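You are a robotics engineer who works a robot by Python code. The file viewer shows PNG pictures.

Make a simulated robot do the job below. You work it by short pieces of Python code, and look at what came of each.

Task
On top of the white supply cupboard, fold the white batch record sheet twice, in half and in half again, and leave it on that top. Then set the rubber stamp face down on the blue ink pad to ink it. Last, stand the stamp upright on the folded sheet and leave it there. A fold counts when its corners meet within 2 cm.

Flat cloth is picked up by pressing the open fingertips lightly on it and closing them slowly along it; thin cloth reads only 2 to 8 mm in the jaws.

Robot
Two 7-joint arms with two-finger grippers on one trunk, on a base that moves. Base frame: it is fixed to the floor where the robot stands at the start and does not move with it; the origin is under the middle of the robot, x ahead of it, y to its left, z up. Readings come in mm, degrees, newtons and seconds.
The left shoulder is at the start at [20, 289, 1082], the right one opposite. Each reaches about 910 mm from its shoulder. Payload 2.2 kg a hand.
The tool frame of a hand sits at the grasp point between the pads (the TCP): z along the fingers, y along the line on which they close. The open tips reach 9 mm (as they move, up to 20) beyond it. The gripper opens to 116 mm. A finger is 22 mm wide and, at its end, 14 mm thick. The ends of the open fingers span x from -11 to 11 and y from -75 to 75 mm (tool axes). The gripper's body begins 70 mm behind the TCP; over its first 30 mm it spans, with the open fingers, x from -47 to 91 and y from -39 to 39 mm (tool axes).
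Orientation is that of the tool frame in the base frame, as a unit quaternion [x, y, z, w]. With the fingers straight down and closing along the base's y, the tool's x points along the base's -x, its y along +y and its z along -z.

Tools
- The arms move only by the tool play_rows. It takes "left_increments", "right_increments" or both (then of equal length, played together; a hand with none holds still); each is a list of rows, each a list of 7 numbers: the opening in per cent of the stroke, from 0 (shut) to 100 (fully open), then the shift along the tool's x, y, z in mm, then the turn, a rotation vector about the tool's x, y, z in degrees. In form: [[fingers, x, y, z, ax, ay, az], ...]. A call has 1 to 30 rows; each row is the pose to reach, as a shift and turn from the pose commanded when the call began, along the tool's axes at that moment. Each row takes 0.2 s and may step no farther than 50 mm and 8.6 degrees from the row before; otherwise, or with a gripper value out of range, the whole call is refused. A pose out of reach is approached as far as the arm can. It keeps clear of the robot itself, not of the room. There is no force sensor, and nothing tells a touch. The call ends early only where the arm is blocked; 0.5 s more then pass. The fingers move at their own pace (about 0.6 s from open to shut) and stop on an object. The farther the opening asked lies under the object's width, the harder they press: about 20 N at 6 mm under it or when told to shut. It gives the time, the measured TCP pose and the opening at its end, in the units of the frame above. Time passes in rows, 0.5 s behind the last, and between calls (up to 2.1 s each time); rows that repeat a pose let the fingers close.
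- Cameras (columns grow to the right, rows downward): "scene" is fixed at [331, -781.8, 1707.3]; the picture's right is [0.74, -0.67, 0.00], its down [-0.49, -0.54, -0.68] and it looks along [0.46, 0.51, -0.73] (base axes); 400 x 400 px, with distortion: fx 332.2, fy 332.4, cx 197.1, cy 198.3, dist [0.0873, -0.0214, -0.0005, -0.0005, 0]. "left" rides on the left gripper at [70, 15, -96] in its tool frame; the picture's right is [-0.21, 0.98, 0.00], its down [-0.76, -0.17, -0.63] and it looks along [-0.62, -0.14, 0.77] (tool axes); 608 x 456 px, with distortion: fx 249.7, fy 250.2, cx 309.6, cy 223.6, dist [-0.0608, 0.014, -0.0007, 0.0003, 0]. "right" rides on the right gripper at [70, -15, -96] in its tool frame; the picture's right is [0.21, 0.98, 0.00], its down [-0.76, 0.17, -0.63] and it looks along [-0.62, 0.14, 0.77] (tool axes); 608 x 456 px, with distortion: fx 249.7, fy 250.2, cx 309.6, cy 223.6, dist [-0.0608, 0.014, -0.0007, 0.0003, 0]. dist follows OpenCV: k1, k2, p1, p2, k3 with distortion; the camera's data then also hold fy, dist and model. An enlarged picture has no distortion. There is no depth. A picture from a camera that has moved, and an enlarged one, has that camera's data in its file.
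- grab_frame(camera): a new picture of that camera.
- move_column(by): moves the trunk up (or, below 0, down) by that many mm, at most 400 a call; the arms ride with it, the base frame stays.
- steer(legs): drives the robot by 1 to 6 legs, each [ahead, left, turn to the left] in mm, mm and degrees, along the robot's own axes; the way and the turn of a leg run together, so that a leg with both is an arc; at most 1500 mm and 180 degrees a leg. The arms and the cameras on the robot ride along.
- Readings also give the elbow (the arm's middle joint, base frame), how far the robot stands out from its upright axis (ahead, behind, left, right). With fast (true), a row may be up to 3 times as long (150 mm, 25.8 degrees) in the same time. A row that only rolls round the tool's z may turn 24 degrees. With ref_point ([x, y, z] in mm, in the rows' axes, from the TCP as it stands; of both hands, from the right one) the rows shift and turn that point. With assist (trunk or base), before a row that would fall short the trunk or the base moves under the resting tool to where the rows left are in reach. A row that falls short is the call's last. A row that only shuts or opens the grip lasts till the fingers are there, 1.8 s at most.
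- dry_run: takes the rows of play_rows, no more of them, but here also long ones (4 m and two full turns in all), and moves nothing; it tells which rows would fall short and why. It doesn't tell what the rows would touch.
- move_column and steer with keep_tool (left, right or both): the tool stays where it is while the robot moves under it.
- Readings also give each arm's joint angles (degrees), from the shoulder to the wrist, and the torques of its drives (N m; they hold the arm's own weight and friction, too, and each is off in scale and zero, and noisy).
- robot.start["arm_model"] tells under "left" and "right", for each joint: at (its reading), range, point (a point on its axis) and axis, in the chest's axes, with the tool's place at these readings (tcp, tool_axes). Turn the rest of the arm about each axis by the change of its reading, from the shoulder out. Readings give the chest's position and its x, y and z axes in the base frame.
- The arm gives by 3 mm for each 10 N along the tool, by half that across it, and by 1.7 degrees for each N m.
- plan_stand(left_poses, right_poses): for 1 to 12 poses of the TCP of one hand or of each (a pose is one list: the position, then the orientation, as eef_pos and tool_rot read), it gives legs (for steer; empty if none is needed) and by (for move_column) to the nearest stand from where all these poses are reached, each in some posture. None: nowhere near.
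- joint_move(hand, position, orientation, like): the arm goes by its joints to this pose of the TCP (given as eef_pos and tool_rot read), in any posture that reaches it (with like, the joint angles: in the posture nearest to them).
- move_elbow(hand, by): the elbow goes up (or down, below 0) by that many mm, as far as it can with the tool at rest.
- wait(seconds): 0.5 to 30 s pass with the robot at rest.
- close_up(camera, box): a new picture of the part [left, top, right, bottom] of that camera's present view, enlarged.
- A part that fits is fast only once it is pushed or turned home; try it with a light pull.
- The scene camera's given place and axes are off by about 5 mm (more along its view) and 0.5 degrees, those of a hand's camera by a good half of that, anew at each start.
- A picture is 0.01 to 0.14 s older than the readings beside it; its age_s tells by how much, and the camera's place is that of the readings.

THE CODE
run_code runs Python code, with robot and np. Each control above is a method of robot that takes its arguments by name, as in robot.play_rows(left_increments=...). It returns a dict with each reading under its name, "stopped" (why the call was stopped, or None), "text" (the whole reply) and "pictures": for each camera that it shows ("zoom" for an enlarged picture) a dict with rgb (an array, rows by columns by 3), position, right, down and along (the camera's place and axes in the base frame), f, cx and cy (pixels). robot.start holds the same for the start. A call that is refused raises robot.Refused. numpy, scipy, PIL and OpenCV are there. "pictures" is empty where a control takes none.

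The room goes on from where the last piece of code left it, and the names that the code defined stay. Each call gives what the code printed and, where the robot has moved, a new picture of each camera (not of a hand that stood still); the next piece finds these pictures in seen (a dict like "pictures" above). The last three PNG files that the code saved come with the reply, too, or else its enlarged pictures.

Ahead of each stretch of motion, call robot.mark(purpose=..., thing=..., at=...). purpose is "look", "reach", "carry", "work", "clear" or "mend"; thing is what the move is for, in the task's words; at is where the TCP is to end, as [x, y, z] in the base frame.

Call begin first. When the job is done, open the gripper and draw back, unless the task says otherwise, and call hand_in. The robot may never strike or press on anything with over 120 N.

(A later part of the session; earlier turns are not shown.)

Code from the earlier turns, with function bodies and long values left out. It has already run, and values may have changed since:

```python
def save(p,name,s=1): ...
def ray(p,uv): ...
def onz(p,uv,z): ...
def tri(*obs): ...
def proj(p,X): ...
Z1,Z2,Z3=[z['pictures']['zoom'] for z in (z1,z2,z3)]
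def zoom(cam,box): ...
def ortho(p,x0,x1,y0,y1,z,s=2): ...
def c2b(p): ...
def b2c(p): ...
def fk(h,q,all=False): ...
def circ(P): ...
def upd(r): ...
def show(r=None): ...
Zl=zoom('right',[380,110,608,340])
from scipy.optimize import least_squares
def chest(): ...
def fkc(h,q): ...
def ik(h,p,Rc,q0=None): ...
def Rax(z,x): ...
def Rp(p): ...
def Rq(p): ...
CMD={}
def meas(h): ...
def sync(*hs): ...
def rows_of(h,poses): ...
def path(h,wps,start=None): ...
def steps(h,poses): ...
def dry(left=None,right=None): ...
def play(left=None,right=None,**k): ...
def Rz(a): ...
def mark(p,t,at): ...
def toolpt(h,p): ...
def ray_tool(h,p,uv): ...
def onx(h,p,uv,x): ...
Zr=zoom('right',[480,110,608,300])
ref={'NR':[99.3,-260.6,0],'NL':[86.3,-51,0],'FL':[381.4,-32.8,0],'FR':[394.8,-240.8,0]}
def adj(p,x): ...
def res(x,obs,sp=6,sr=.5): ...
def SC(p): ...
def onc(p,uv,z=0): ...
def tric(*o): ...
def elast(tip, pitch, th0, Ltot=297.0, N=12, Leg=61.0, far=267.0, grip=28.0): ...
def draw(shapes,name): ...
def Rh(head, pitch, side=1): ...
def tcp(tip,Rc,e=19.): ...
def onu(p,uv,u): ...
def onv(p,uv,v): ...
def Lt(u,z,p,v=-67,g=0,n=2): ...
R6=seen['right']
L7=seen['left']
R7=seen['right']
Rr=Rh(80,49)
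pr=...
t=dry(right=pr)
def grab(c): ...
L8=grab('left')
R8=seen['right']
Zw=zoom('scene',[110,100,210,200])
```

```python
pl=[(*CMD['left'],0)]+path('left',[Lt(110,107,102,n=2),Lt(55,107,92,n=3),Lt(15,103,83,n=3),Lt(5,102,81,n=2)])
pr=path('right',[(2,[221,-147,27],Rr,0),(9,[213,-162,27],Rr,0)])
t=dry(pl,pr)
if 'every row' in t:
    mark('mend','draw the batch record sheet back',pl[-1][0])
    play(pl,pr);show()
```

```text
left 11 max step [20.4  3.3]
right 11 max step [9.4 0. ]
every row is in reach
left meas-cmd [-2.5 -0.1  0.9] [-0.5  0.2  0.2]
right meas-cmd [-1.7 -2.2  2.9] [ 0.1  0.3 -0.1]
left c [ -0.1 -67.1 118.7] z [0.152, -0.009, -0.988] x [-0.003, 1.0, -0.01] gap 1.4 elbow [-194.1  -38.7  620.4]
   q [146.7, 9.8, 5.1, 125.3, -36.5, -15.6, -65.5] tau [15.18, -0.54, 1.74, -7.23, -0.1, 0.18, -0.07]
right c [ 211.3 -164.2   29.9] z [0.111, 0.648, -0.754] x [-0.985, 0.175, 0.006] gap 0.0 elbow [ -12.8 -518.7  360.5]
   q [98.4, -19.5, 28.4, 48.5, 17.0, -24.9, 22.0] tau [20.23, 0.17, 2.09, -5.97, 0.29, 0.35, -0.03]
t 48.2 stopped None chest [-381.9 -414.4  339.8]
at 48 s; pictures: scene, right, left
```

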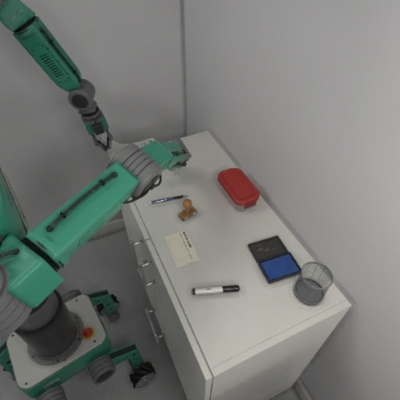

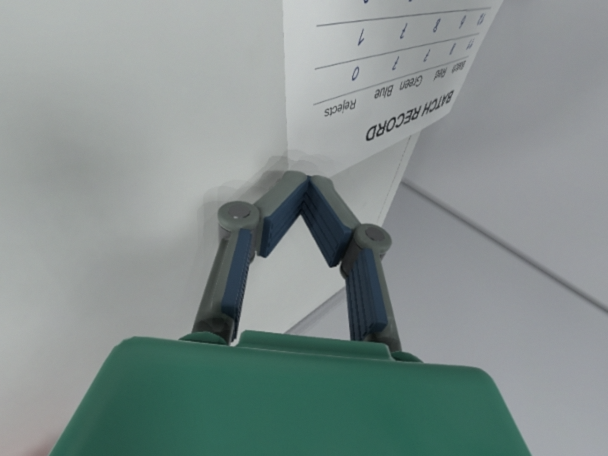

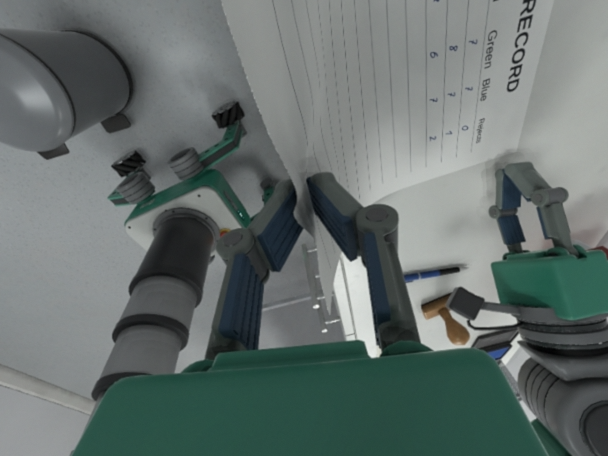

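```python
L9=seen['left'];R9=seen['right']
print('FR',onc(L9,(517,150)),'far edge',onc(L9,(555,0)),'right edge',onc(L9,(420,182)),'R cam',onc(R9,(288,172)),onc(R9,(283,0)),onc(R9,(451,112)),onc(R9,(335,173)))
Zt=zoom('left',[230,140,390,340]);Zs=zoom('scene',[70,110,150,190])
```

```text
FR [ 233.1 -146.2    0. ] far edge [224.8 -20.3   0. ] right edge [ 122.5 -154.     0. ] R cam [ 207.1 -154.3    0. ] [ 134.2 -158.5    0. ] [210.1  42.6   0. ] [ 222.8 -114.5    0. ]
at 51 s; pictures: 073_zoom.png, 074_zoom.png
```

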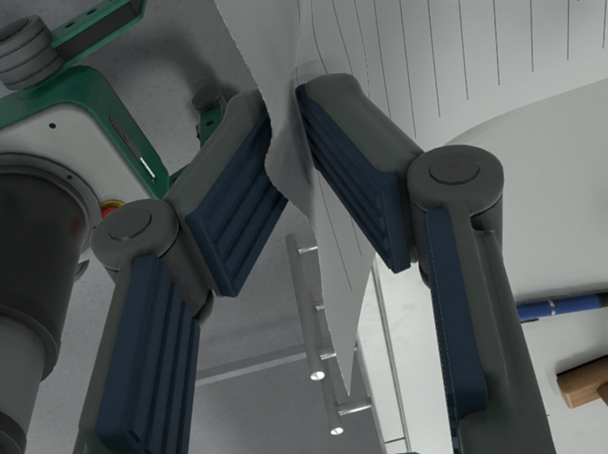

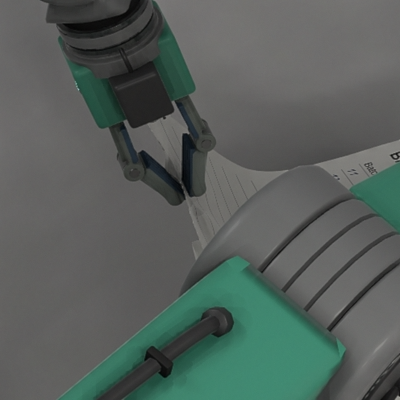

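```python
for uv,x in [((267,160),10),((308,220),-10),((297,88),10)]: print(uv,onx('left',Zt,uv,x))
print('NR in tool',onx('left',Zt,(347,397),-104))
Ra=Rh(80,48);Rb=Rh(76.2,48)
pr=[([214,-150,28],Rh(80,48.5),0),([215,-139,25],Ra,0),([215,-138,17],Ra,0),([215,-138,12.5],Ra,0),([215,-138,12.5],Ra,0),
    ([215,-143,12.5],Rh(79,48),0),([215,-150,12.5],Rh(78,48),0),([215,-157,12.5],Rh(77,48),0),([215,-161,12.5],Rb,0)]
t=dry(right=pr)
if 'every row' in t:
    mark('mend','pin and square the batch record sheet',pr[-1][0])
    play(right=pr);show()
    L10=grab('left');save(L10,'l.png',1.5)
```

```text
(267, 160) [ 10.   -4.3 -12.3]
(308, 220) [-10.   -0.8  -8.4]
(297, 88) [10.   1.2 13. ]
NR in tool [-104.    -7.4    5.4]
right 9 max step [12.1  1. ]
every row is in reach
right meas-cmd [-0.2 -0.   5.8] [ 0.4 -0.4  0.2]
left c [  0.  -67.  118.7] z [0.152, -0.009, -0.988] x [-0.003, 1.0, -0.01] gap 1.4 elbow [-194.1  -38.7  620.4]
   q [146.6, 9.9, 5.2, 125.2, -36.5, -15.8, -65.6] tau [15.74, -0.54, 1.76, -7.35, 0.0, 0.23, 0.03]
right c [ 214.8 -161.    18.3] z [0.162, 0.655, -0.738] x [-0.972, 0.235, -0.005] gap 0.0 elbow [ -10.3 -517.9  356.8]
   q [97.1, -19.7, 28.4, 49.0, 17.8, -20.2, 22.9] tau [17.71, 0.58, 1.29, -4.09, -0.02, 0.21, -0.12]
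t 55.4 stopped None chest [-382.6 -413.5  338. ]
at 56 s; pictures: scene, right, l.png
```

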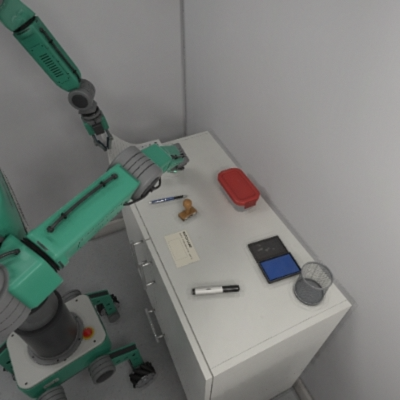

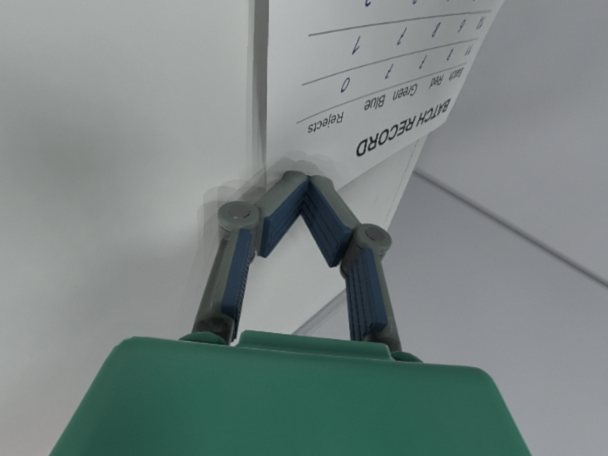

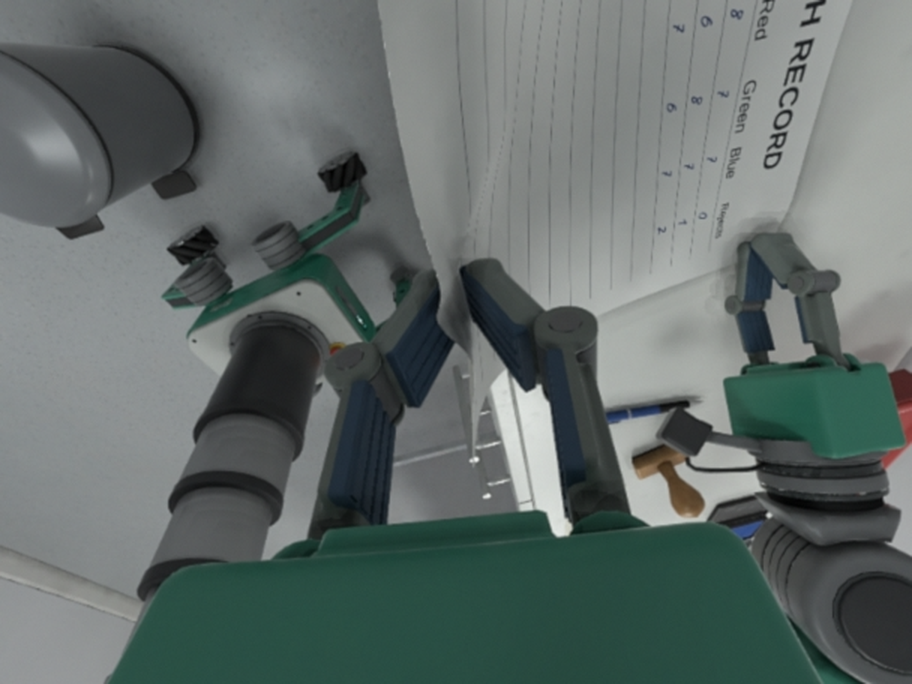

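```python
print('far edge',onc(L10,(524,146)),onc(L10,(568,0)),'FL',onc(seen['right'],(445,121)))
pl=path('left',[Lt(30,110,88,n=3),Lt(66,118,97,n=2),Lt(104,115,104,n=2),Lt(138,102,107,n=2),Lt(168,78,107,n=3)])
t=dry(pl)
if 'every row' in t:
    mark('work','first fold of the batch record sheet',pl[-1][0])
    play(pl);show()
    R11=grab('right');save(R11,'r.png',1.5)
```

```text
far edge [ 240.3 -143.7    0. ] [236.  -22.7   0. ] FL [224.8  15.    0. ]
left 12 max step [21.2  4.5]
every row is in reach
left meas-cmd [-0.6 -0.3  1.6] [-0.1 -0.   0.2]
left c [172.1 -67.3  94.9] z [-0.292, -0.002, -0.956] x [-0.003, 1.0, -0.001] gap 1.4 elbow [-73.6 -44.3 453.4]
   q [112.7, 7.1, 20.2, 59.0, -23.2, -74.5, -83.5] tau [23.65, 0.96, 2.76, -10.01, -0.19, -0.21, 0.09]
right c [ 214.8 -161.3   18.3] z [0.162, 0.654, -0.739] x [-0.972, 0.235, -0.005] gap 0.0 elbow [  -8.9 -515.6  354.5]
   q [97.3, -19.7, 28.4, 49.4, 17.8, -20.1, 22.9] tau [17.51, -0.08, 1.15, -4.74, 0.01, 0.2, -0.1]
t 60.2 stopped None chest [-381.8 -414.7  339.2]
at 60 s; pictures: scene, left, r.png
```

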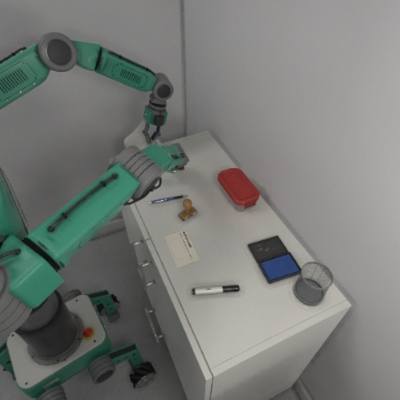

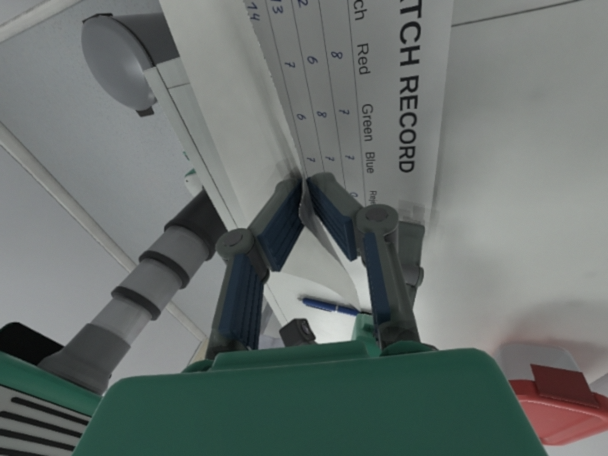

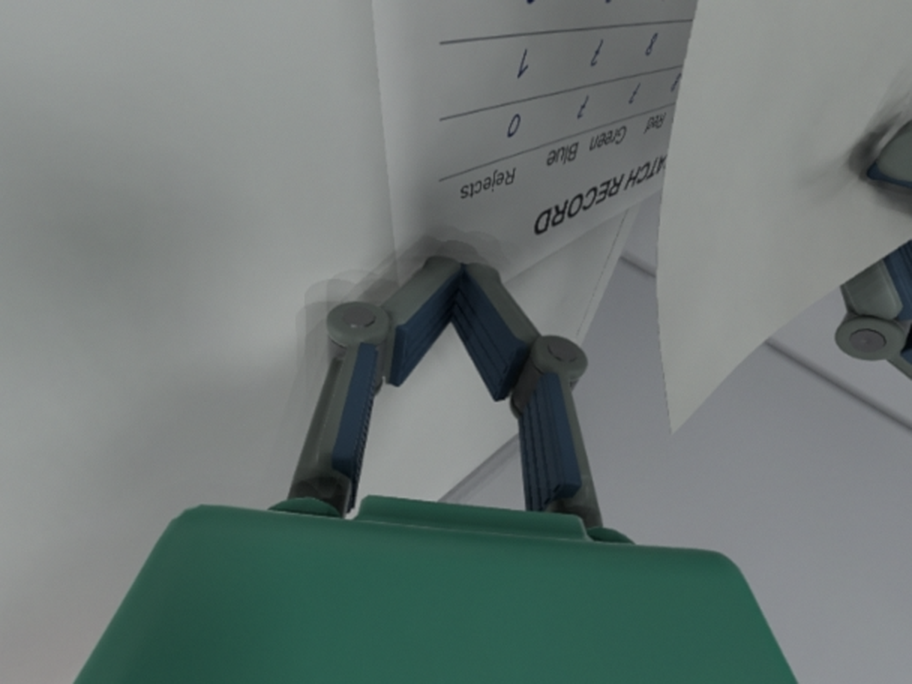

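```python
L11=seen['left'];S11=seen['scene']
Zt=zoom('left',[240,140,460,360]);Zs=zoom('scene',[110,95,200,185])
print('far edge',[onc(L11,u) for u in [(454,0),(443,100),(437,170),(429,220)]])
print('right edge (R cam)',[onc(R11,u) for u in [(248,0),(257,100),(265,185)]])
print('top NR ray',[onc(R11,(448,289),z) for z in (60,70,80,90,100)])
```

```text
far edge [array([236.8,  -3.3,   0. ]), array([235.8, -52.6,   0. ]), array([ 236.4, -102.6,    0. ]), array([ 234.5, -151.5,    0. ])]
right edge (R cam) [array([ 136.9, -172.6,    0. ]), array([ 163.9, -173. ,    0. ]), array([ 201.7, -173.6,    0. ])]
top NR ray [array([-193.1, -488.1,   60. ]), array([ -12. , -335.7,   70. ]), array([ 169.1, -183.3,   80. ]), array([350.3, -30.9,  90. ]), array([531.4, 121.5, 100. ])]
at 63 s; pictures: 083_zoom.png, 084_zoom.png
```

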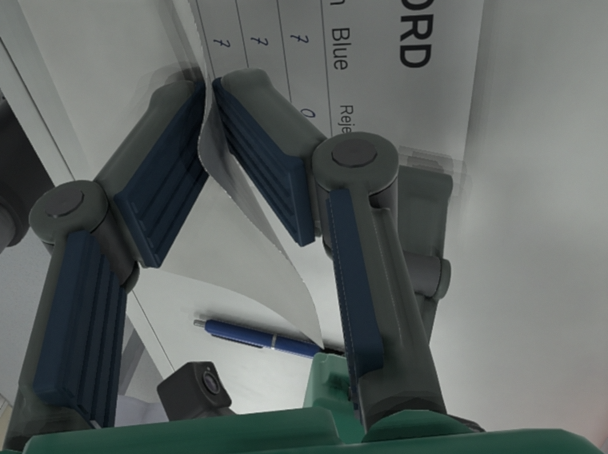

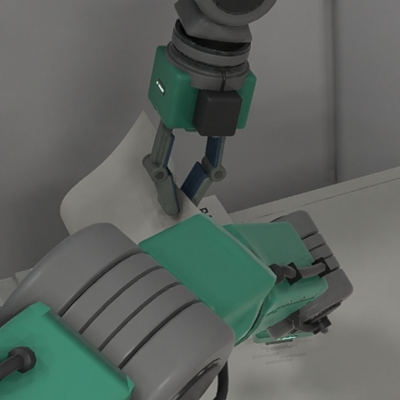

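```python
def adjc(p,x):  # correction in the camera's own axes
    A=np.stack([p['right'],p['down'],p['along']],1);return adj(p,np.r_[A@x[:3],A@x[3:]])
obsR=[(Z3,(424,198),ref['NR']),(Zl,(420,120),ref['NR']),(Zl,(216,187),[166.4,-405.4,65.5]),(Z3,(161,274),[166.4,-405.4,65.5]),(Zr,(272,360),[267.8,-171.3,0]),(Zr,(452,413),[267.5,38,-5]),(R6,(243,196),[232.8,-176.3,0]),(R7,(296,243),[271.5,-151.6,0])]
def resR(x):
    o=[]
    for p,uv,X in obsR:
        a,d=ray(adjc(p,x),uv);e=c2b(X)-a;o+=list(e-d*(e@d))
    return np.r_[np.array(o)/1.5,x[:3]/3,x[3:]/.4]
xr=least_squares(resR,np.zeros(6)).x;print(np.round(xr,2).tolist(),resR(xr))
def RC(p): return adjc(p,xr)
print('top NR',tric((Zt,(325,349)),(RC(R11),(448,289))))
print('top NL',onv(SC(Zs),(143,109),38))
print('right edge',[onc(RC(R11),u) for u in [(248,0),(257,100),(265,185)]])
for uv,x in [((198,152),10),((213,80),10)]: print(uv,onx('left',Zt,uv,x))
```

```text
[5.29, 4.71, -0.38, -0.01, -0.42, -0.11] [-0.2 -0.6 -0.6 -0.9 -0.2 -0.6 -2.5  3.1  0.4  0.   3.1  0.5  1.3 -1.2
 -0.1  1.4 -1.1 -0.3  0.2 -2.1 -0.3  0.2 -0.6 -0.   1.8  1.6 -0.1 -0.
 -1.  -0.3]
top NR (array([ 187.1, -168.7,   86.4]), [0.6, 0.6])
top NL [175.2  38.  113.4]
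right edge [array([ 140.2, -168. ,    0. ]), array([ 169.3, -168.6,    0. ]), array([ 209.9, -169.4,    0. ])]
(198, 152) [ 10.   -2.8 -14.6]
(213, 80) [10.   0.  13.9]
at 63 s; pictures: none, as the robot has not moved
```

```python
pl=path('left',[Lt(194,68,107,n=3),Lt(206,42,107,n=3),Lt(210,14,107,n=3)])
t=dry(pl)
if 'every row' in t:
    mark('work','first fold of the batch record sheet',pl[-1][0])
    play(pl);show()
    R12=grab('right');save(R12,'r.png',1.5)
    Zs=zoom('scene',[120,110,210,200]);save(Zs,'s.png',1.5)
```

```text
left 9 max step [10.6  0. ]
every row is in reach
left meas-cmd [-2.1  1.4  2.5] [-0.1 -0.1  0.2]
left c [212.6 -65.6  31.8] z [-0.291, -0.003, -0.957] x [-0.003, 1.0, -0.002] gap 1.4 elbow [-48.  -71.3 347.4]
   q [96.1, 2.4, 20.5, 33.1, -22.5, -81.8, -88.6] tau [25.24, 1.29, 1.53, -11.49, -0.04, -0.31, 0.07]
right c [ 214.8 -161.3   18.3] z [0.162, 0.654, -0.739] x [-0.972, 0.235, -0.005] gap 0.0 elbow [  -8.9 -515.6  354.5]
   q [97.3, -19.7, 28.4, 49.4, 17.8, -20.1, 22.9] tau [17.25, 0.05, 1.15, -4.47, 0.04, 0.2, -0.12]
t 68.1 stopped None chest [-381.7 -414.9  339.2]
at 69 s; pictures: scene, left, r.png, s.png
```

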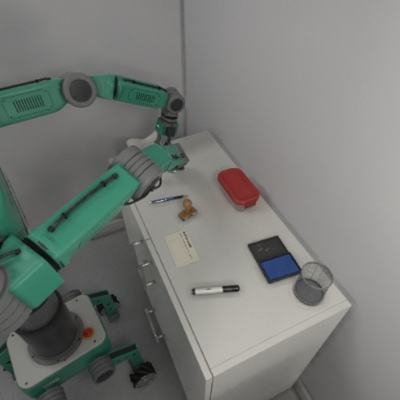

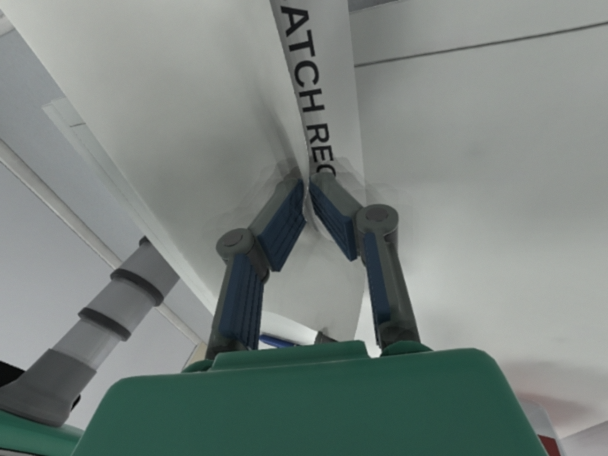

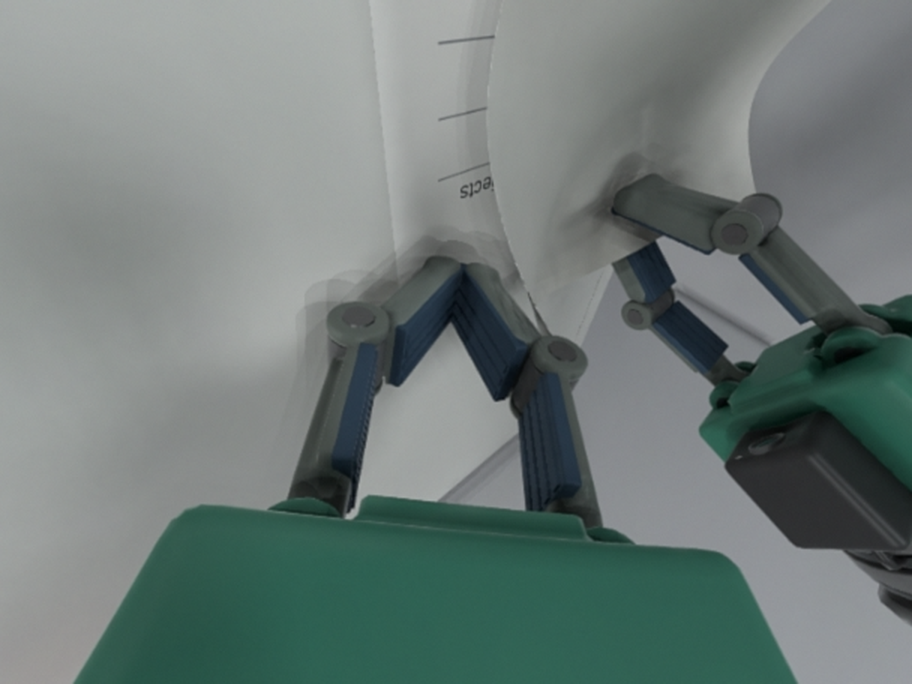

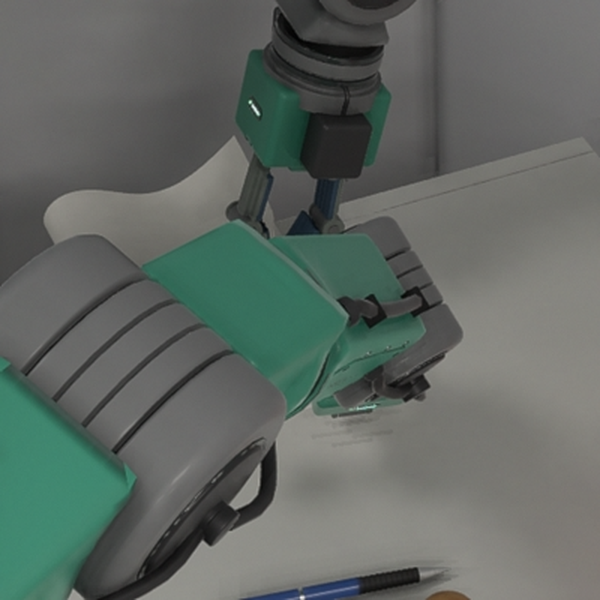

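```python
L12=seen['left']
print('far edge',[onc(L12,u,0.5) for u in [(349,20),(356,80),(361,140),(365,185)]])
print('table left edge',onc(L12,(350,12)),onc(L12,(390,0)),'seam',onc(L12,(360,65)),onc(L12,(600,25)))
Zt=zoom('left',[250,140,410,300])
print('top NL',onv(SC(Zs),(157,90),38),'loop',onv(SC(Zs),(30,145),38),onv(SC(Zs),(55,126),38),onv(SC(Zs),(100,129),38))
```

```text
far edge [array([236.2,   1.3,   0.5]), array([236.5, -19.7,   0.5]), array([236.1, -46.4,   0.5]), array([236. , -72.1,   0.5])]
table left edge [236.8   3.6   0. ] [251.1   4.1   0. ] seam [238.7 -14.5   0. ] [314.2 -15.3   0. ]
top NL [225.6  38.   47. ] loop [97.4 38.  23.6] [123.6  38.   37.2] [165.8  38.   20.3]
at 71 s; pictures: 090_zoom.png
```

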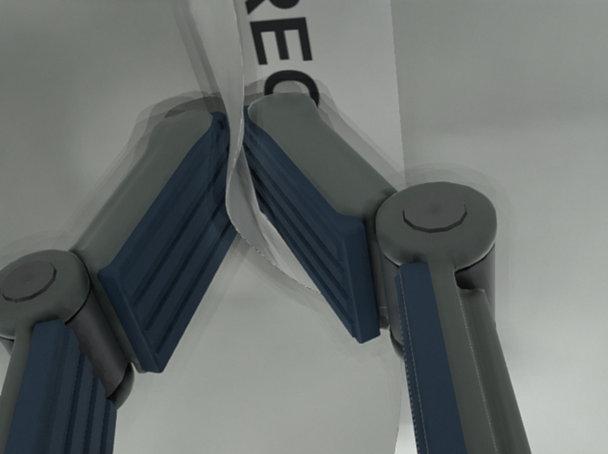

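```python
pl=path('left',[Lt(212,4,107,v=-68,n=2),Lt(212,-2,107,v=-68,n=2)])
mark('work','first fold of the batch record sheet',pl[-1][0])
play(pl);show()
```

```text
left meas-cmd [-1.6  0.2  6.2] [-0.1 -0.1  0.2]
left c [215.1 -67.8  19.5] z [-0.291, -0.003, -0.957] x [-0.003, 1.0, -0.002] gap 1.4 elbow [-50.5 -75.4 331.1]
   q [93.2, 1.6, 20.5, 28.8, -22.4, -82.9, -89.2] tau [19.83, -0.4, 1.68, -8.61, 0.1, 0.55, 0.15]
right c [ 214.6 -161.5   18.3] z [0.165, 0.653, -0.739] x [-0.972, 0.236, -0.009] gap 0.0 elbow [ -11.5 -517.9  354.3]
   q [97.2, -19.7, 28.3, 49.2, 17.8, -20.1, 22.9] tau [17.89, 0.11, 1.3, -4.51, 0.07, 0.12, -0.08]
t 72.4 stopped None chest [-382.6 -415.4  339.3]
at 72 s; pictures: scene, left
```

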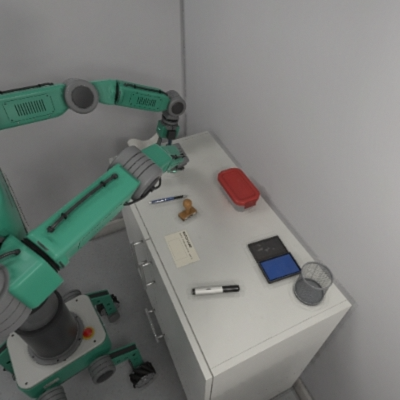

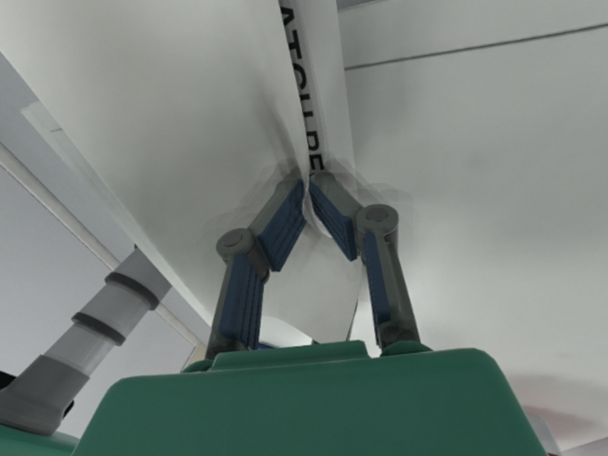

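```python
Rk=Rh(76,50)
pr=path('right',[(2,[212,-176,26],Rb,0),(2,[203,-205,52],Rb,0),(3,[155,-170,88],Rk,0),(3,[122,-100,78],Rk,0),(1,[120,-92,70],Rk,0)])
t=dry(right=pr)
if 'every row' in t:
    mark('reach','crease of the first fold',pr[-1][0])
    play(right=pr);show()
    L13=grab('left');save(L13,'l.png',1.5)
```

```text
right 11 max step [30.6  0.7]
every row is in reach
right meas-cmd [-2.5 -2.8  3.2] [-0.1  0.1  0.1]
left c [215.3 -68.5  19.5] z [-0.288, -0.005, -0.958] x [-0.003, 1.0, -0.005] gap 1.4 elbow [-50.5 -75.4 331.1]
   q [95.4, 1.6, 19.2, 30.9, -20.8, -82.9, -89.3] tau [19.35, 0.72, 1.11, -8.78, -0.27, 0.16, 0.0]
right c [117.5 -94.8  73.2] z [0.154, 0.622, -0.768] x [-0.971, 0.241, 0.001] gap 0.0 elbow [   1.  -533.5  341.9]
   q [94.7, -13.9, 65.9, 62.4, -79.9, -30.2, 99.1] tau [19.16, 0.4, 5.22, -2.45, -0.06, 0.98, -0.04]
t 76.8 stopped None chest [-383.1 -415.9  323. ]
at 77 s; pictures: scene, right, l.png
```

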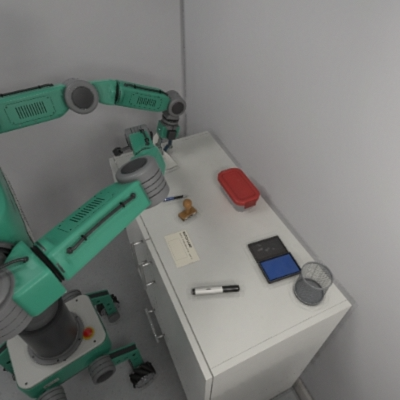

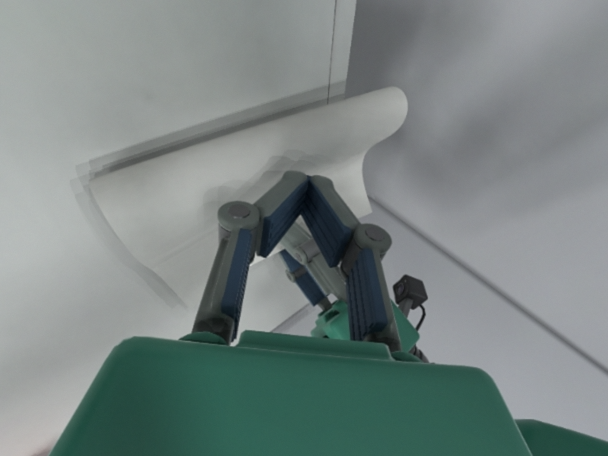

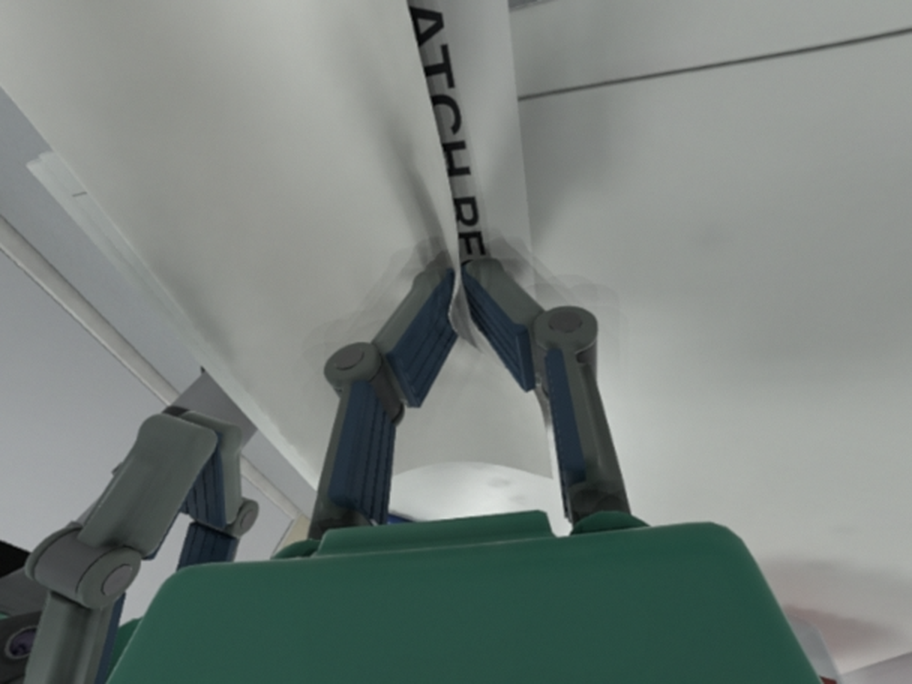

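```python
R13=seen['right'];S13=seen['scene']
Zv=zoom('right',[60,60,420,330]);Zs=zoom('scene',[120,115,200,195])
print('right edge profile',[onv(RC(R13),u,-170) for u in [(89,185),(100,210),(125,250),(150,268),(175,285),(186,308)]])
print('left edge profile',[onv(RC(R13),u,40) for u in [(392,87),(407,100),(400,128),(368,148),(364,180),(372,211)]])
```

```text
right edge profile [array([ 102.1, -170. ,   19.4]), array([ 106.5, -170. ,   33.3]), array([ 121.6, -170. ,   45.3]), array([ 155.3, -170. ,   30.5]), array([ 219.4, -170. ,    1. ]), array([ 219.3, -170. ,   25.7])]
left edge profile [array([105.3,  40. ,  17.9]), array([110.1,  40. ,  34.4]), array([133.2,  40. ,  35.6]), array([166.6,  40. ,   7.4]), array([204.6,  40. ,  11.4]), array([236.5,  40. ,  32.2])]
at 77 s; pictures: 097_zoom.png, 098_zoom.png
```

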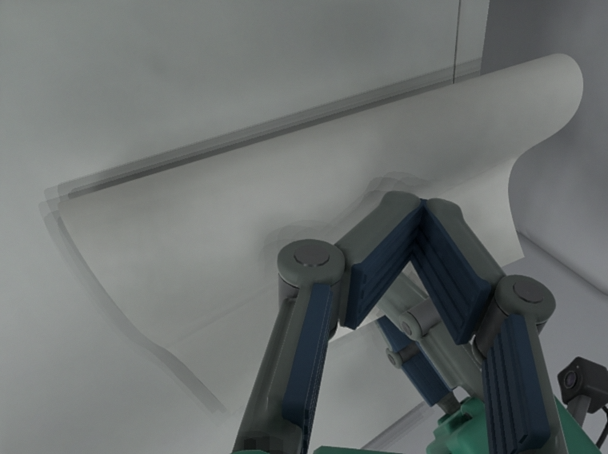

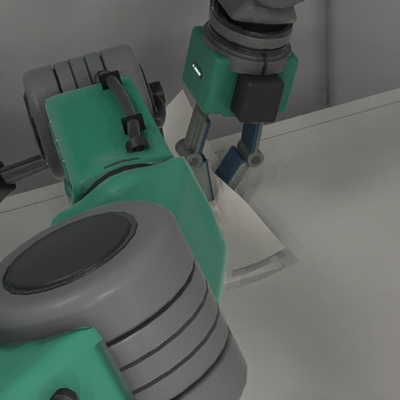

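```python
pr=path('right',[(2,[122,-76,50],Rk,0),(3,[114,-72,26],Rk,0),(2,[101,-72,18],Rk,0),(2,[99,-72,11],Rk,0)])
t=dry(right=pr)
if 'every row' in t:
    mark('work','crease of the first fold',pr[-1][0])
    play(right=pr);show()
    L14=grab('left');save(L14,'l.png',1.5)
```

```text
right 9 max step [14.6  0. ]
every row is in reach
right meas-cmd [-2.5 -1.2  7.5] [ 0.4 -0.3  0. ]
left c [215.1 -68.4  19.5] z [-0.287, -0.001, -0.958] x [-0.001, 1.0, -0.0] gap 1.4 elbow [-46.9 -75.  331.2]
   q [96.1, 1.7, 19.2, 31.5, -20.8, -83.0, -89.2] tau [20.16, 1.03, 1.33, -7.98, -0.07, -0.08, -0.1]
right c [ 96.5 -73.2  18.5] z [0.159, 0.629, -0.761] x [-0.97, 0.241, -0.003] gap 0.0 elbow [ -16.  -508.3  304.9]
   q [90.3, -19.1, 61.3, 57.5, -81.8, -26.1, 101.6] tau [14.14, -1.11, 3.01, -1.56, 0.11, 0.04, -0.08]
t 79.1 stopped None chest [-382.7 -416.8  318.2]
at 79 s; pictures: scene, right, l.png
```

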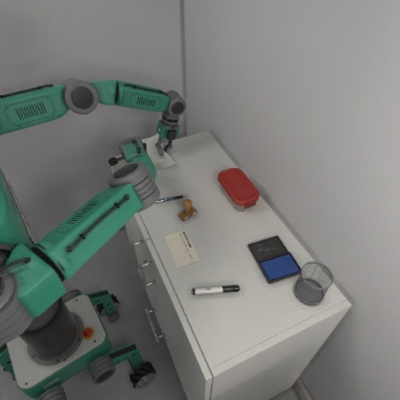

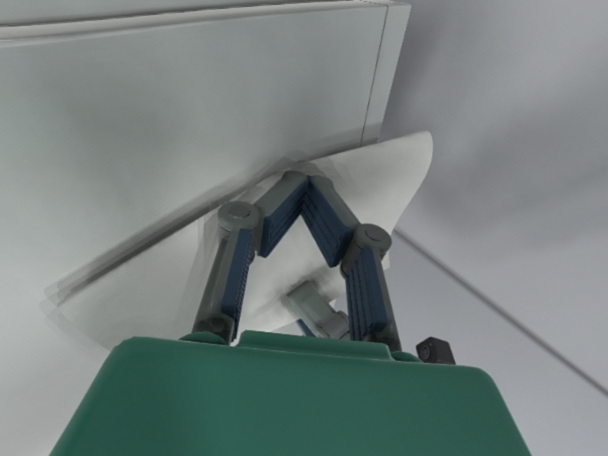

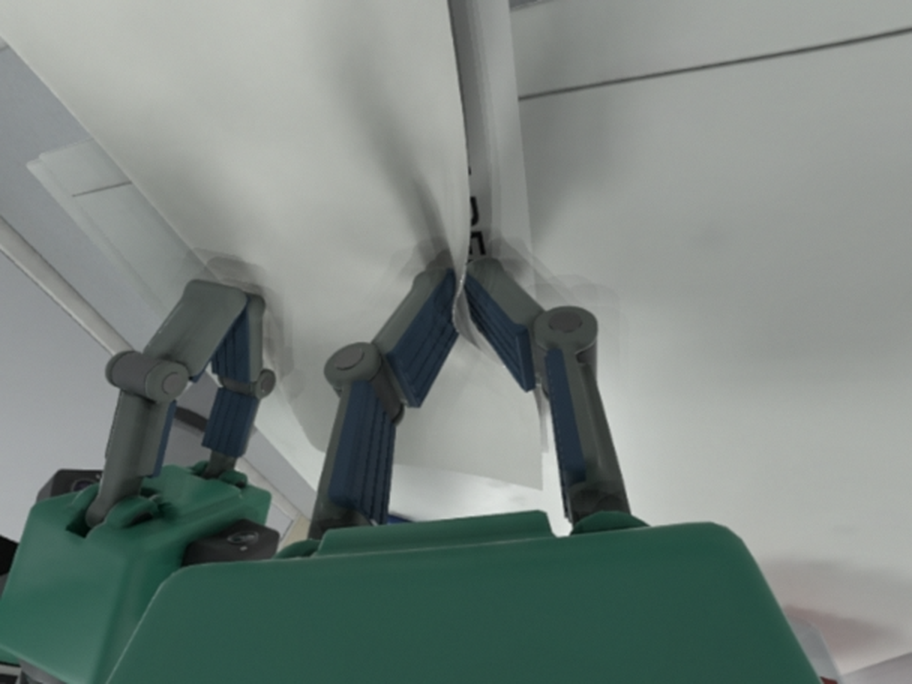

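```python
R14=seen['right']
Zv=zoom('right',[30,100,450,380]);Zs=zoom('scene',[115,115,195,195])
print([onc(RC(R14),u,z) for u,z in [((58,305),10),((140,255),7),((215,207),3),((310,161),2),((370,146),5),((428,132),8)]])
print([onv(RC(R14),u,40) for u in [(428,132),(433,150),(425,178),(395,230),(390,268)]])
```

```text
[array([  93.9, -171.2,   10. ]), array([  92.6, -142.7,    7. ]), array([  90.3, -109.2,    3. ]), array([ 89.4, -55.5,   2. ]), array([ 95.1, -10.1,   5. ]), array([104.5,  56. ,   8. ])]
[array([96.6, 40. , 14.9]), array([106.6,  40. ,  23.3]), array([129.6,  40. ,  26.3]), array([196.6,  40. ,  20.7]), array([250.6,  40. ,  33.1])]
at 79 s; pictures: 103_zoom.png, 104_zoom.png
```

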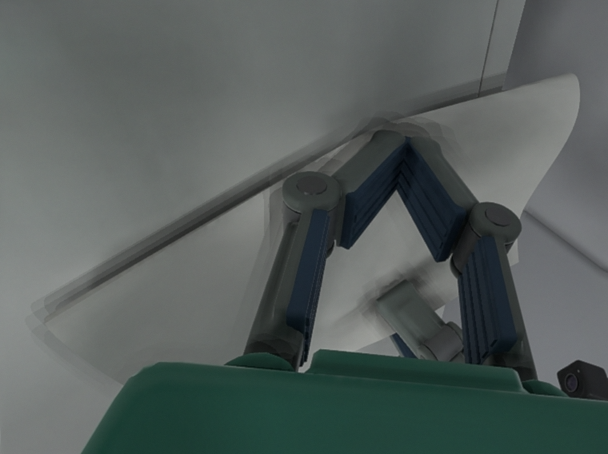

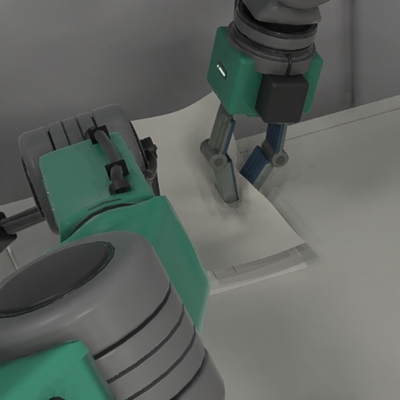

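```python
def dabs(pts,Rc,zup=22,zdn=11,g=0,start=None):
    out=[];prev=np.array(start,float)
    for p in pts:
        p=np.array(p,float)
        out+=[([*(prev+0.1*(p-prev)),zup],Rc,g),([*(prev+0.9*(p-prev)),zup],Rc,g),([*p,zdn],Rc,g),([*p,zdn],Rc,g)]
        prev=p
    return out
pr=dabs([(99,-44),(99,-16)],Rk,start=(99,-72))
t=dry(right=pr)
if 'every row' in t:
    mark('work','crease of the first fold',pr[-1][0])
    play(right=pr);show()
    L15=grab('left');save(L15,'l.png',1.5)
```

```text
right 8 max step [22.4  0. ]
right hand would fall short: row 6, 7, 8 (row 6: joint 2 at its end (1 is at the shoulder); short by 23.0 mm and 0.0 degrees; no clear posture reaches the last pose from here; it does with the base 71.0 mm ahead and 71.0 to the left; with assist the robot looks for a place from which the rows are in reach)
at 79 s; pictures: scene
```

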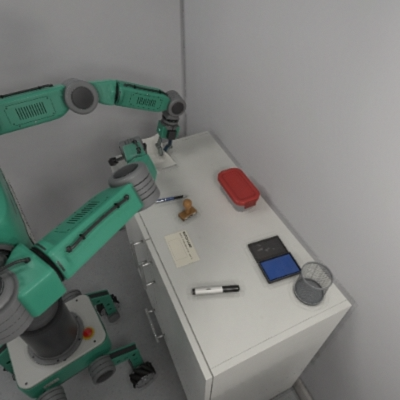

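```python
for hd,pt in [(76,50),(88,45),(95,44),(65,45)]:
    Rn=Rh(hd,pt);Rm=Rh((hd+76)/2,(pt+50)/2)
    pr=[([99,-70,22],Rk,0),([99,-58,23],Rm,0),([99,-46,22],Rn,0),([99,-44,11],Rn,0),([99,-30,22],Rn,0),([99,-18,22],Rn,0),([99,-16,11],Rn,0)]
    print(hd,pt);dry(right=pr)
```

```text
76 50
right 7 max step [17.8  0. ]
right hand would fall short: row 4, 5, 6, 7 (row 4: the arm would meet the robot's body; short by 11.0 mm and 0.0 degrees; no clear posture reaches the last pose from here; it does with the base 71.0 mm ahead and 71.0 to the left; with assist the robot looks for a place from which the rows are in reach)
88 45
right 7 max step [17.8  6.5]
right hand would fall short: row 5, 6, 7 (row 5: joint 2 at its end (1 is at the shoulder); short by 8.0 mm and 0.0 degrees; no clear posture reaches the last pose from here; it does with the base 100.0 mm ahead and 0.0 to the left; it does with the tool turned by [15.0, -21.0, -15.0] degrees about the base axes; with assist the robot looks for a place from which the rows are in reach)
95 44
right 7 max step [17.8 10. ]
right hand would fall short: row 5, 6, 7 (row 5: joint 2 at its end (1 is at the shoulder); short by 16.0 mm and 0.0 degrees; no clear posture reaches the last pose from here; it does with the base 100.0 mm ahead and 0.0 to the left; with assist the robot looks for a place from which the rows are in reach)
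65 45
right 7 max step [17.8  6. ]
right hand would fall short: row 6, 7 (row 6: joint 2 at its end (1 is at the shoulder); short by 12.0 mm and 0.0 degrees; no clear posture reaches the last pose from here; it does with the base 100.0 mm ahead and 0.0 to the left; with assist the robot looks for a place from which the rows are in reach)
at 79 s; pictures: scene
```

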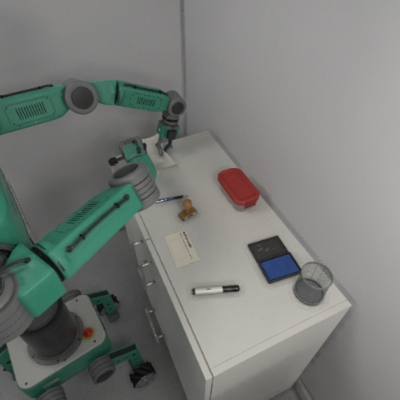

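```python
pr=dabs([(98,-101),(98,-130),(98,-160)],Rk,start=(99,-72))
t=dry(right=pr)
if 'every row' in t:
    mark('work','crease of the first fold',pr[-1][0])
    play(right=pr);show()
    L15=grab('left');save(L15,'l.png',1.5)
    Zs=zoom('scene',[115,115,195,195]);save(Zs,'s.png',1.5)
```

```text
right 12 max step [24.  0.]
every row is in reach
right meas-cmd [-1.3 -0.1  7.4] [ 0.4 -0.2  0.2]
left c [214.9 -68.4  19.5] z [-0.287, -0.001, -0.958] x [-0.003, 1.0, -0.0] gap 1.4 elbow [-46.9 -75.  331.2]
   q [95.6, 1.6, 19.2, 31.1, -20.8, -82.9, -89.2] tau [20.73, 1.56, 1.53, -7.75, -0.07, -0.01, -0.02]
right c [  96.7 -160.1   18.4] z [0.156, 0.629, -0.762] x [-0.971, 0.239, -0.002] gap 0.0 elbow [  14.9 -571.2  360.4]
   q [99.1, -8.2, 53.3, 79.2, -96.2, -16.9, 122.3] tau [14.45, -0.44, 2.55, -2.0, 0.09, -0.16, -0.05]
t 81.5 stopped None chest [-382.6 -417.2  322.2]
at 82 s; pictures: scene, right, l.png, s.png
```

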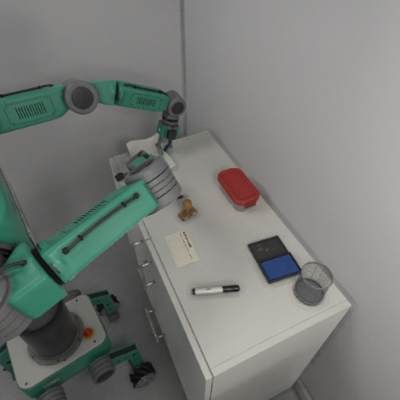

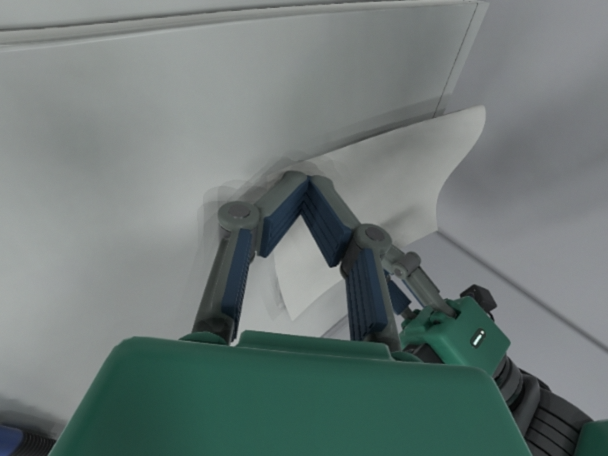

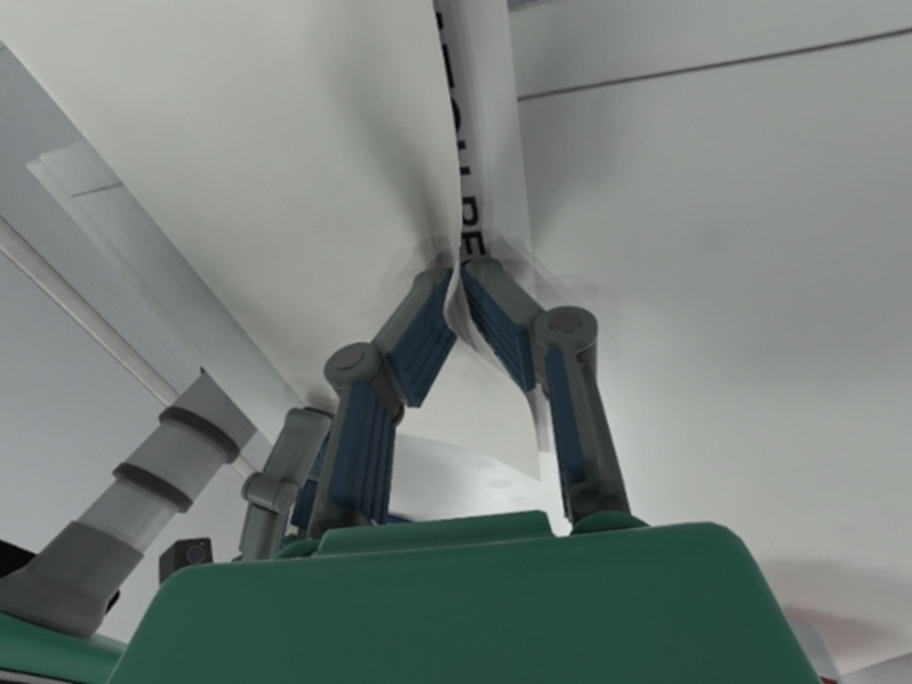

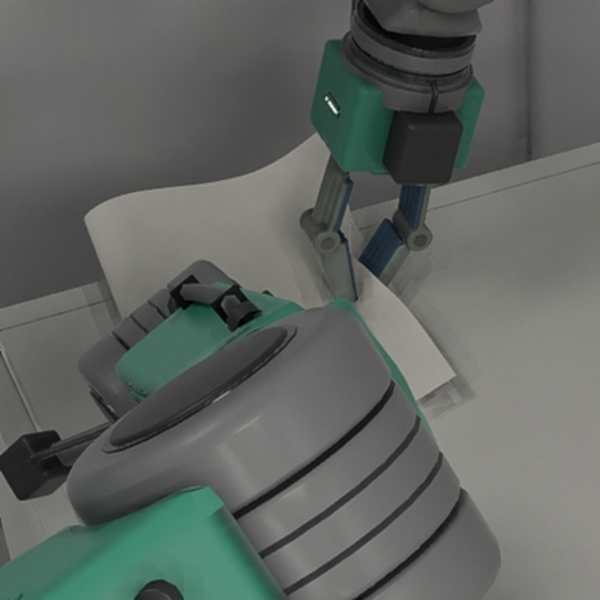

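```python
pl=path('left',[Lt(212,8,107,v=-68,g=0,n=1),Lt(214,12,107,v=-68,g=35,n=2),Lt(218,30,105,v=-68,g=55,n=2),Lt(200,62,100,v=-62,g=45,n=2),Lt(130,62,92,v=-46,g=10,n=3),Lt(103,42,90,v=-42,g=0,n=2)])
t=dry(pl)
if 'every row' in t:
    mark('clear','edge of the batch record sheet',pl[6][0])
    play(pl);show()
    R16=grab('right');save(R16,'r.png',1.5)
    Zs=zoom('scene',[115,115,195,195]);save(Zs,'s.png',1.5)
```

```text
left 12 max step [28.7  2.7]
every row is in reach
left meas-cmd [-1.3 -0.3  3. ] [-0.1 -0.2 -0.1]
left c [101.7 -42.3  61. ] z [0.003, -0.002, -1.0] x [0.001, 1.0, -0.002] gap 0.0 elbow [-127.2  -12.   524. ]
   q [128.7, 12.8, 11.1, 95.8, -28.4, -36.7, -78.0] tau [19.15, -0.61, 2.95, -8.35, -0.14, 0.2, -0.04]
right c [  96.7 -160.    18.4] z [0.155, 0.629, -0.762] x [-0.971, 0.24, 0.001] gap 0.0 elbow [  18.5 -572.5  358.8]
   q [99.2, -8.1, 53.3, 79.3, -96.1, -16.9, 122.2] tau [14.34, -0.25, 2.74, -2.32, 0.07, -0.18, -0.1]
t 85.3 stopped None chest [-383.3 -416.6  322.6]
at 85 s; pictures: scene, left, r.png, s.png
```

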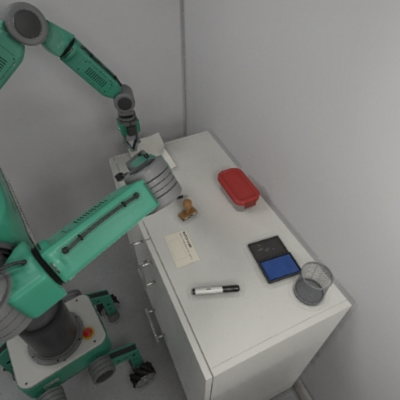

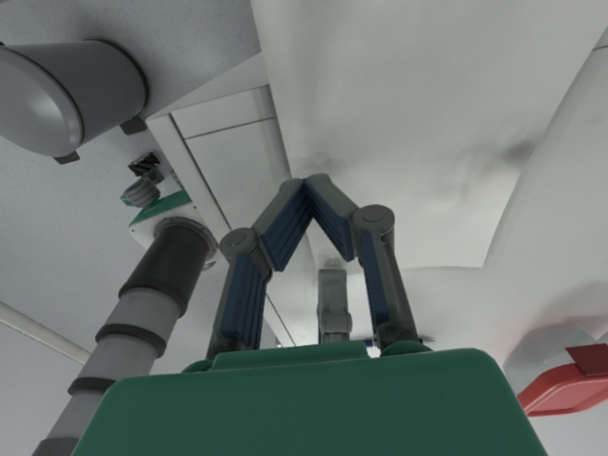

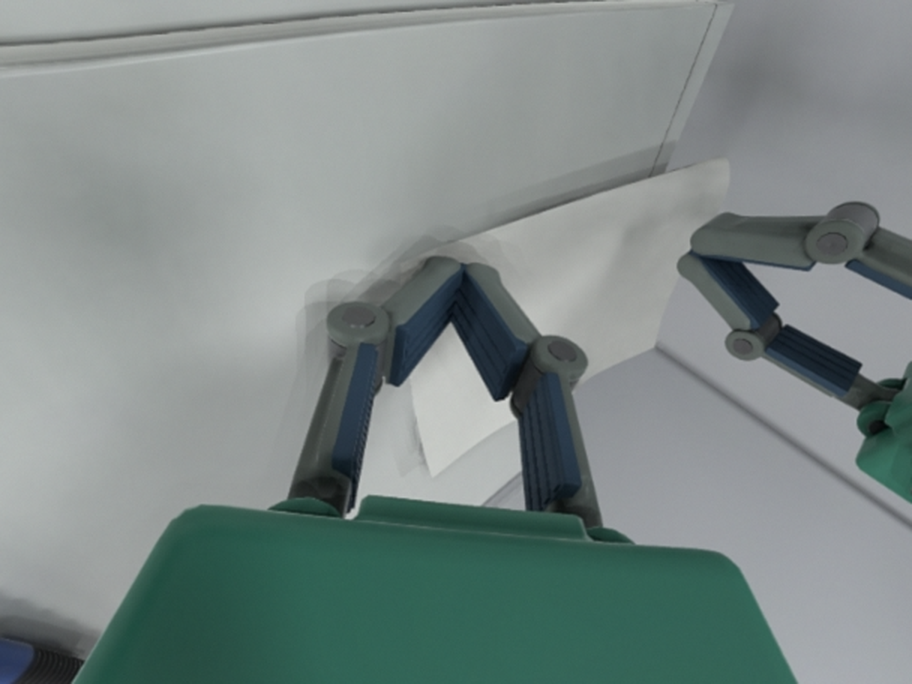

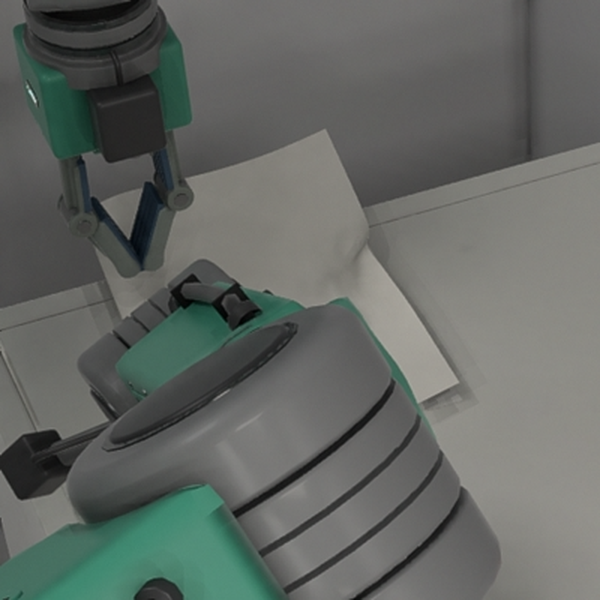

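```python
Rv=Rp(90)
pl=[([103,-44,40],Rv,0),([100,-45,22],Rv,0),([99,-45,11],Rv,0),([99,-45,11],Rv,0)]+dabs([(99,-12)],Rv,start=(99,-45),zup=22,zdn=11)
t=dry(pl)
if 'every row' in t:
    mark('work','crease of the first fold',pl[-1][0])
    play(pl);show()
    R16=grab('right');save(R16,'r.png',1.5)
    Zs=zoom('scene',[115,115,195,195]);save(Zs,'s.png',1.5)
```

```text
left 8 max step [26.4  0. ]
every row is in reach
left meas-cmd [-1.  -2.3  5.7] [-0.1 -0.3 -0.1]
left c [ 98.  -14.3  16.7] z [0.006, -0.002, -1.0] x [0.001, 1.0, -0.002] gap 0.0 elbow [-115.5    5.4  493. ]
   q [123.5, 15.5, 9.4, 93.7, -30.3, -33.2, -80.3] tau [15.29, -0.2, -0.52, -7.21, -0.44, 0.13, -0.03]
right c [  96.6 -160.2   18.4] z [0.157, 0.629, -0.761] x [-0.971, 0.241, -0.001] gap 0.0 elbow [  18.  -571.4  359.2]
   q [99.1, -8.2, 53.3, 79.1, -96.1, -16.9, 122.1] tau [14.51, -0.07, 2.65, -1.88, 0.22, -0.31, -0.11]
t 87.0 stopped None chest [-384.2 -416.4  322.3]
at 87 s; pictures: scene, left, r.png, s.png
```

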